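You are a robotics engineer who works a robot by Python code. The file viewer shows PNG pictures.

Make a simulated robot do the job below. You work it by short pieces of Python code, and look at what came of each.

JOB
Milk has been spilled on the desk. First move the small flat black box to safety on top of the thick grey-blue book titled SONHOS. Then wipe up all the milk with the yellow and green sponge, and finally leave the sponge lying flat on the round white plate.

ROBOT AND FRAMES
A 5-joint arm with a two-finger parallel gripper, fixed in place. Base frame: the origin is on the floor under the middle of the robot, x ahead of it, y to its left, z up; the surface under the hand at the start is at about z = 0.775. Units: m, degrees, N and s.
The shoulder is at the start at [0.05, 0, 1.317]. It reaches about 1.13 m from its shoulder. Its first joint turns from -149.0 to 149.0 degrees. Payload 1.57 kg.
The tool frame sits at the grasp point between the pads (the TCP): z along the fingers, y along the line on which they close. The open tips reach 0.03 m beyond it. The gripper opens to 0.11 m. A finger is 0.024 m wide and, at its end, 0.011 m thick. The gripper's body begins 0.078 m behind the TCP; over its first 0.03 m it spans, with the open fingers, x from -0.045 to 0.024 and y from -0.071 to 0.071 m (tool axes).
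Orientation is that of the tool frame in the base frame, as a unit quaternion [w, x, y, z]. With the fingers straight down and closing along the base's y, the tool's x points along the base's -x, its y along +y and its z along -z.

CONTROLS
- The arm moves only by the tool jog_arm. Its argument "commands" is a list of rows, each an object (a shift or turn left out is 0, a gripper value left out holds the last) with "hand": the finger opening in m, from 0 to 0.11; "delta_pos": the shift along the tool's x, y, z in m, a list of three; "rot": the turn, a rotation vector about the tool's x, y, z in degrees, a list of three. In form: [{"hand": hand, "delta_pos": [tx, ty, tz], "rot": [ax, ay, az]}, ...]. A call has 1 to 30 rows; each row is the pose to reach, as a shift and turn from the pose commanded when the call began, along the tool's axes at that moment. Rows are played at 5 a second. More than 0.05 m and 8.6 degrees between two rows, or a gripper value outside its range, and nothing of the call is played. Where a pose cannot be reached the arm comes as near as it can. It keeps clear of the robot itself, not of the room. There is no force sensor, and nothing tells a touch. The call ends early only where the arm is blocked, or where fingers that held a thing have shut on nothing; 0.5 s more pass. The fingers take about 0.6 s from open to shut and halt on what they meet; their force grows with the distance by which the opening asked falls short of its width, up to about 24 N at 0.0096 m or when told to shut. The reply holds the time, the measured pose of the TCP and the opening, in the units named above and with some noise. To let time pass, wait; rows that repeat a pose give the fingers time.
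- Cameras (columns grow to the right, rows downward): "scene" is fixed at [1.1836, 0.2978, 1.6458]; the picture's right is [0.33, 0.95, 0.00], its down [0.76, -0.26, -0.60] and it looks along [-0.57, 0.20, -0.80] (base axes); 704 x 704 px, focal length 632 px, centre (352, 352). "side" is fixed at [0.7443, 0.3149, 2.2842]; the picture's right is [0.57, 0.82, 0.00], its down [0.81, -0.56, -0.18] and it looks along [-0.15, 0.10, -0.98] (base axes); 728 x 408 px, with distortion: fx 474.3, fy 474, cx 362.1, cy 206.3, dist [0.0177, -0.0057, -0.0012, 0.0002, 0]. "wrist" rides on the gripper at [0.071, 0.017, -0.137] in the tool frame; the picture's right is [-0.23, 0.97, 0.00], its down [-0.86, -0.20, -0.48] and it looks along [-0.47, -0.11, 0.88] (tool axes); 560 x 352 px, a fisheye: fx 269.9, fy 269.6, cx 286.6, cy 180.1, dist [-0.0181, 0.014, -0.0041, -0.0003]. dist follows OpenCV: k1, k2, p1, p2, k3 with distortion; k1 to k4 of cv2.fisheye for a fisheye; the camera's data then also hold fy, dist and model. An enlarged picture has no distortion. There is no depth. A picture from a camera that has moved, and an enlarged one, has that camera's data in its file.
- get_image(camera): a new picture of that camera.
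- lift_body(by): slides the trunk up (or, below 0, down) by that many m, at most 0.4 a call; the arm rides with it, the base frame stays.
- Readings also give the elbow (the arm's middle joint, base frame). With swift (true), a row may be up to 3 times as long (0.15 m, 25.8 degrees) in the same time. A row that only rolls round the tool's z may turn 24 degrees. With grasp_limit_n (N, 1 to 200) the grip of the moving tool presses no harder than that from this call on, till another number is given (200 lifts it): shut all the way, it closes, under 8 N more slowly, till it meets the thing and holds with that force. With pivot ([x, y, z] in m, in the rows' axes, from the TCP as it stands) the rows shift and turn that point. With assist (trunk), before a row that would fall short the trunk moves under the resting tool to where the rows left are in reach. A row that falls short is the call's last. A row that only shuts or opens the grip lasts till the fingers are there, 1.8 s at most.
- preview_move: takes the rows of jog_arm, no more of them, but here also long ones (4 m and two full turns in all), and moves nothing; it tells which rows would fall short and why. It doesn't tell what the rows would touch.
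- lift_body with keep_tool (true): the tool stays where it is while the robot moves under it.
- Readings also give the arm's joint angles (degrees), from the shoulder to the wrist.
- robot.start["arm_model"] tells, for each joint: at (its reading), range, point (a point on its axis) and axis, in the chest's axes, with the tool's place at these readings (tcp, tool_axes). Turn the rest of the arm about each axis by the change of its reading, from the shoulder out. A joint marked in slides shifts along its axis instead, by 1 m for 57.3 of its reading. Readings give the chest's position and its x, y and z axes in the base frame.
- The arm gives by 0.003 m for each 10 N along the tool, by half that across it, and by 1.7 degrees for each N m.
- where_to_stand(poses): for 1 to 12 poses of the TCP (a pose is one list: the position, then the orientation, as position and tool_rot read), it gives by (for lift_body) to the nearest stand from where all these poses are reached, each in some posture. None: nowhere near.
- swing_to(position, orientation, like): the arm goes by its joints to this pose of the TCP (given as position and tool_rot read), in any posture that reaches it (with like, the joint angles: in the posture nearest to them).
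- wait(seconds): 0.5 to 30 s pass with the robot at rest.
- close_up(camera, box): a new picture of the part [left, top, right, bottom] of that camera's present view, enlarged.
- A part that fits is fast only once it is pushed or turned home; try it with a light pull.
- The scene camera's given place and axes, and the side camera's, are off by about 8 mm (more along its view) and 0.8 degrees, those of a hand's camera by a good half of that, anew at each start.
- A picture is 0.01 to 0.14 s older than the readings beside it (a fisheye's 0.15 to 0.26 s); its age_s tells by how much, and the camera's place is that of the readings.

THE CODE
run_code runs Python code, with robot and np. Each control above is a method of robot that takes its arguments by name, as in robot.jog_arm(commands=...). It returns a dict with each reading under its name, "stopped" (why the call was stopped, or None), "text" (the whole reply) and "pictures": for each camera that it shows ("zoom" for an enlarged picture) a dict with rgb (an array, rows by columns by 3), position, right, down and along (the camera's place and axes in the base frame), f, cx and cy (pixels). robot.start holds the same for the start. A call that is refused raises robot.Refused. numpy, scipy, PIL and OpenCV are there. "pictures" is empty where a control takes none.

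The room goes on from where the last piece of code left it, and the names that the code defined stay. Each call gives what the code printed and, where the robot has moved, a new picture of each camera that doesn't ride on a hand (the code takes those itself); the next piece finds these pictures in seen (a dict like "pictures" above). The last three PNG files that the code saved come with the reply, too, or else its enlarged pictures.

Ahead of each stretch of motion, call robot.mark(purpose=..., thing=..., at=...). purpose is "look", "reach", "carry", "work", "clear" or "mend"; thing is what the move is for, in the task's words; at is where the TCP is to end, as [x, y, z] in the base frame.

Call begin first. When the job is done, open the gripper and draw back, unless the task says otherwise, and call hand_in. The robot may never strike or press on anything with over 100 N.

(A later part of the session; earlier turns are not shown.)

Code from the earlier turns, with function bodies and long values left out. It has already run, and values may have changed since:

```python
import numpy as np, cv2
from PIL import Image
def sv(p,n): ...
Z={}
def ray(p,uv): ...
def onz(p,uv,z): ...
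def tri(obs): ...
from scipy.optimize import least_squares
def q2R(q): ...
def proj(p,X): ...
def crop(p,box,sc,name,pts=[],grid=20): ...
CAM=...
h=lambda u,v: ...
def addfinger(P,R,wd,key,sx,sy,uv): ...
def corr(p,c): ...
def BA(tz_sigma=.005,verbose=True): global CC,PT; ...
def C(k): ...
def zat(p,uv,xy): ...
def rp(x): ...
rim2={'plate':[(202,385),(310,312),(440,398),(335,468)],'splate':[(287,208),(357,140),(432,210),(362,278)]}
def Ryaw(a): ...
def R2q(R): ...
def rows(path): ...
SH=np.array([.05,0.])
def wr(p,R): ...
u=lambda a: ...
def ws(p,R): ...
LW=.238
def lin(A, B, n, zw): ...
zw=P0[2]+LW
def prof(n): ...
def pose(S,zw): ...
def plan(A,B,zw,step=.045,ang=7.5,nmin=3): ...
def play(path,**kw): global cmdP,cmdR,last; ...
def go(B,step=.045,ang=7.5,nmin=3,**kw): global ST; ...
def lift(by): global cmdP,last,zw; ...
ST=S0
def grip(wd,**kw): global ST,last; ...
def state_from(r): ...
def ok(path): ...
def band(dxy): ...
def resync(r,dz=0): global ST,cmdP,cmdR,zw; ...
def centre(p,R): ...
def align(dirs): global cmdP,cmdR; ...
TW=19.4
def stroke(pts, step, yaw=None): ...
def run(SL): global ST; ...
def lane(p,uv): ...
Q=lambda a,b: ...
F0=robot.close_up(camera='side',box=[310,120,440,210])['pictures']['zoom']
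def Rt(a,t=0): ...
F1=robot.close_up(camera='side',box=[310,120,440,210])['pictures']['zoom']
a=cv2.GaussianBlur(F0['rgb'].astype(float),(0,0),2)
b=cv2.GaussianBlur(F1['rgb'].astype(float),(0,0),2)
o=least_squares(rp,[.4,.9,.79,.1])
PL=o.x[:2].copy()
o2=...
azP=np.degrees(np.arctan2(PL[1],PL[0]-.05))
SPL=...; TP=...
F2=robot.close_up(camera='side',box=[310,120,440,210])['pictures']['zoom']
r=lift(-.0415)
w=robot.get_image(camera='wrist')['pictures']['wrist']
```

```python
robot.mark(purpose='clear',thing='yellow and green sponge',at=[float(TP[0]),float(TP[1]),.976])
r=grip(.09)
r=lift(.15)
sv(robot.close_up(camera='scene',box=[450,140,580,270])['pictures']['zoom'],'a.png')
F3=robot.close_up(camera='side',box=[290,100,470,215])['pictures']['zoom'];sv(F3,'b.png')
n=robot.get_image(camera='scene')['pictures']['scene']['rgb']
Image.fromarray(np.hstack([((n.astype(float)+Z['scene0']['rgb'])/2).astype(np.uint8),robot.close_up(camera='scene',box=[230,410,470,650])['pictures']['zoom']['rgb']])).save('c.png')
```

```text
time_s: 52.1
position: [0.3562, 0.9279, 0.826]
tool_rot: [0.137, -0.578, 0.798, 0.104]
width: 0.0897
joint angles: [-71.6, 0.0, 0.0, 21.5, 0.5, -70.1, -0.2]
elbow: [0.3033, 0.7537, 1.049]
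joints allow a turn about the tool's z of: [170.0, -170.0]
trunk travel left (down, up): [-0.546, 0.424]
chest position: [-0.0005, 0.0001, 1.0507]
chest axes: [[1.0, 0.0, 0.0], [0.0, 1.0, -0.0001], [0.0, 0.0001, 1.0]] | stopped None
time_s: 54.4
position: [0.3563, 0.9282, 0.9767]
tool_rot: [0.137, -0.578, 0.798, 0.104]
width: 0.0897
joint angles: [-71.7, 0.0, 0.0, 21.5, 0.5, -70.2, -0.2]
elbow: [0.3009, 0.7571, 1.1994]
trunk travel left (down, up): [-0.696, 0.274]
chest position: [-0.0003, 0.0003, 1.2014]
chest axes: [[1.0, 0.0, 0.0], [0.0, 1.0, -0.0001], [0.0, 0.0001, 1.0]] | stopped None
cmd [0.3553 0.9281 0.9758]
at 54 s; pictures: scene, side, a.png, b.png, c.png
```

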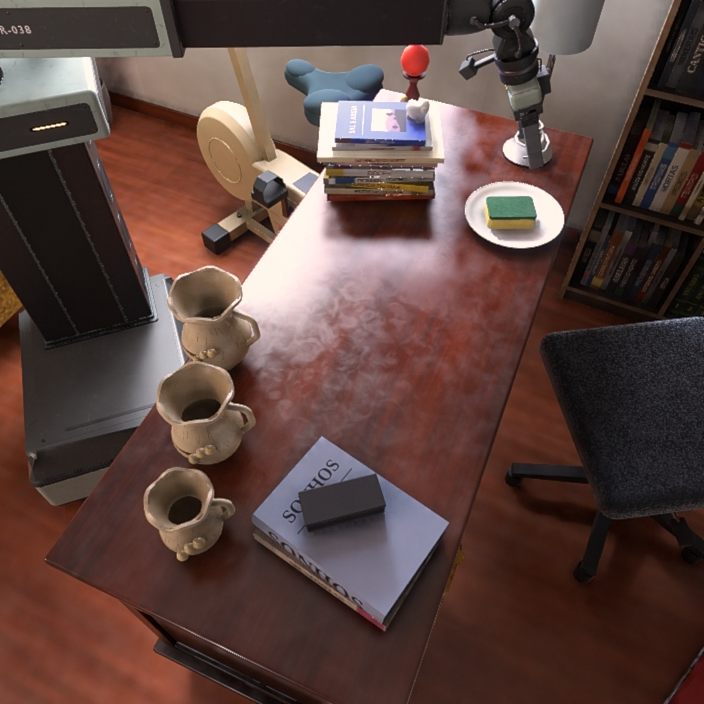

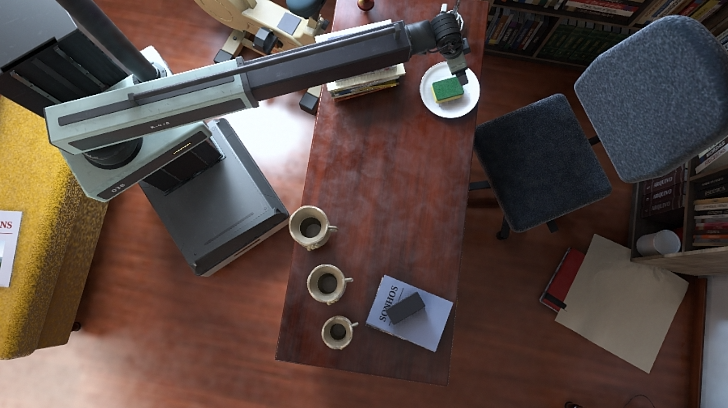

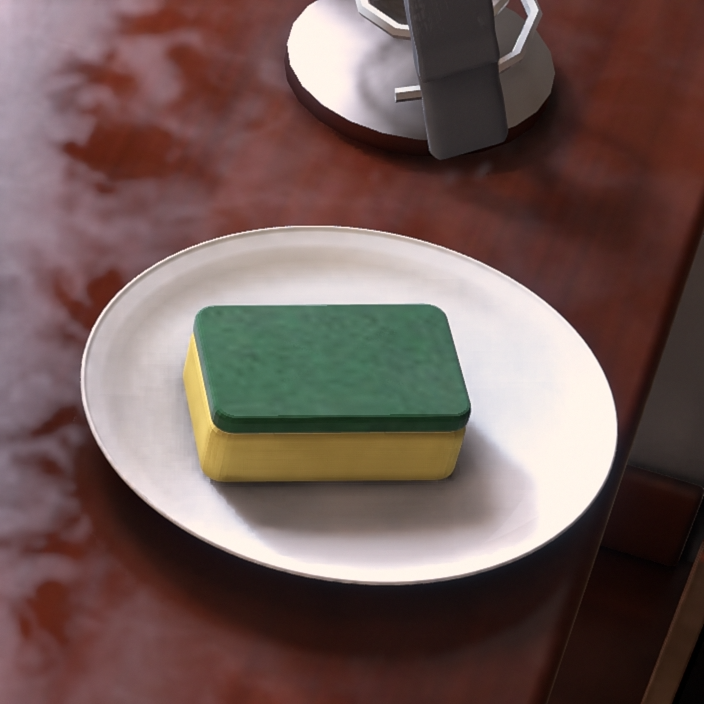

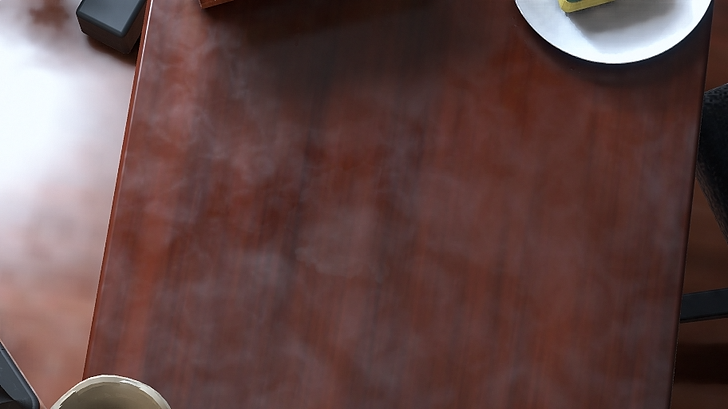

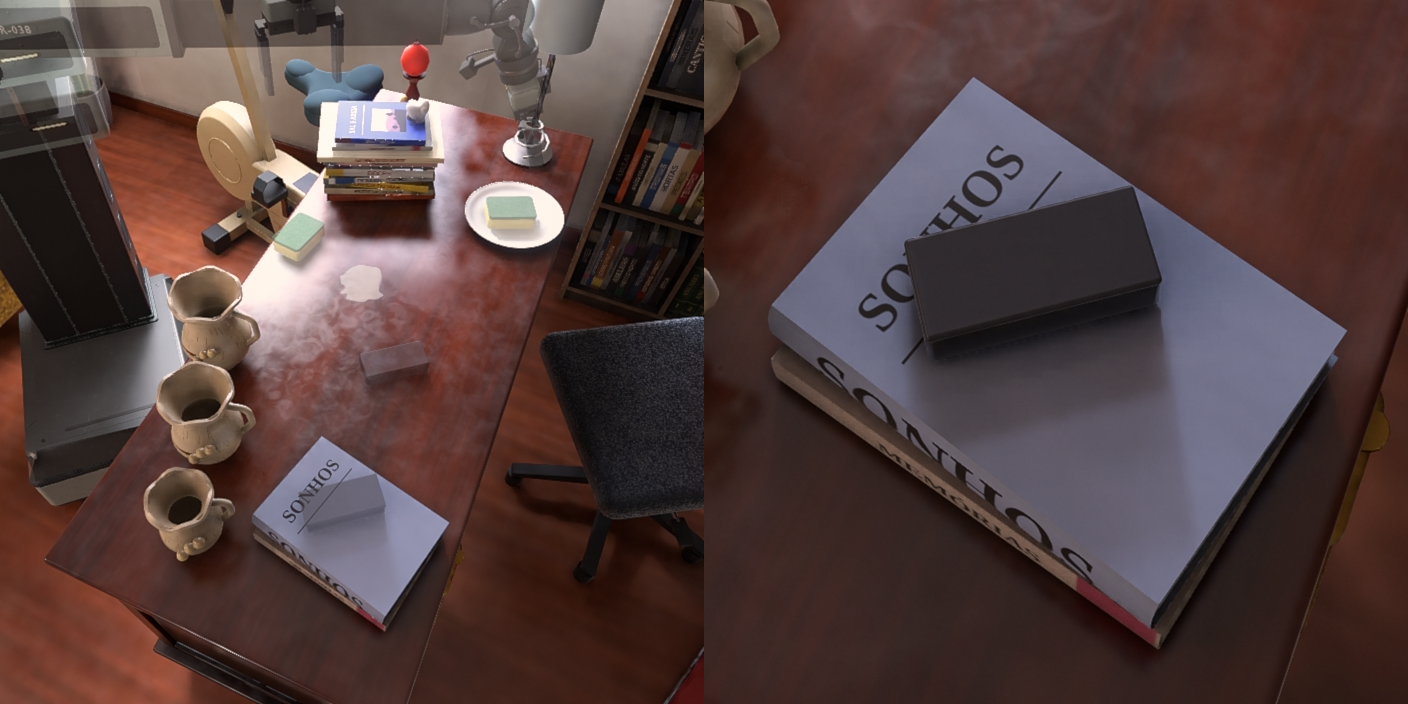

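Request:
hand_in()

```text
Handed in.
```

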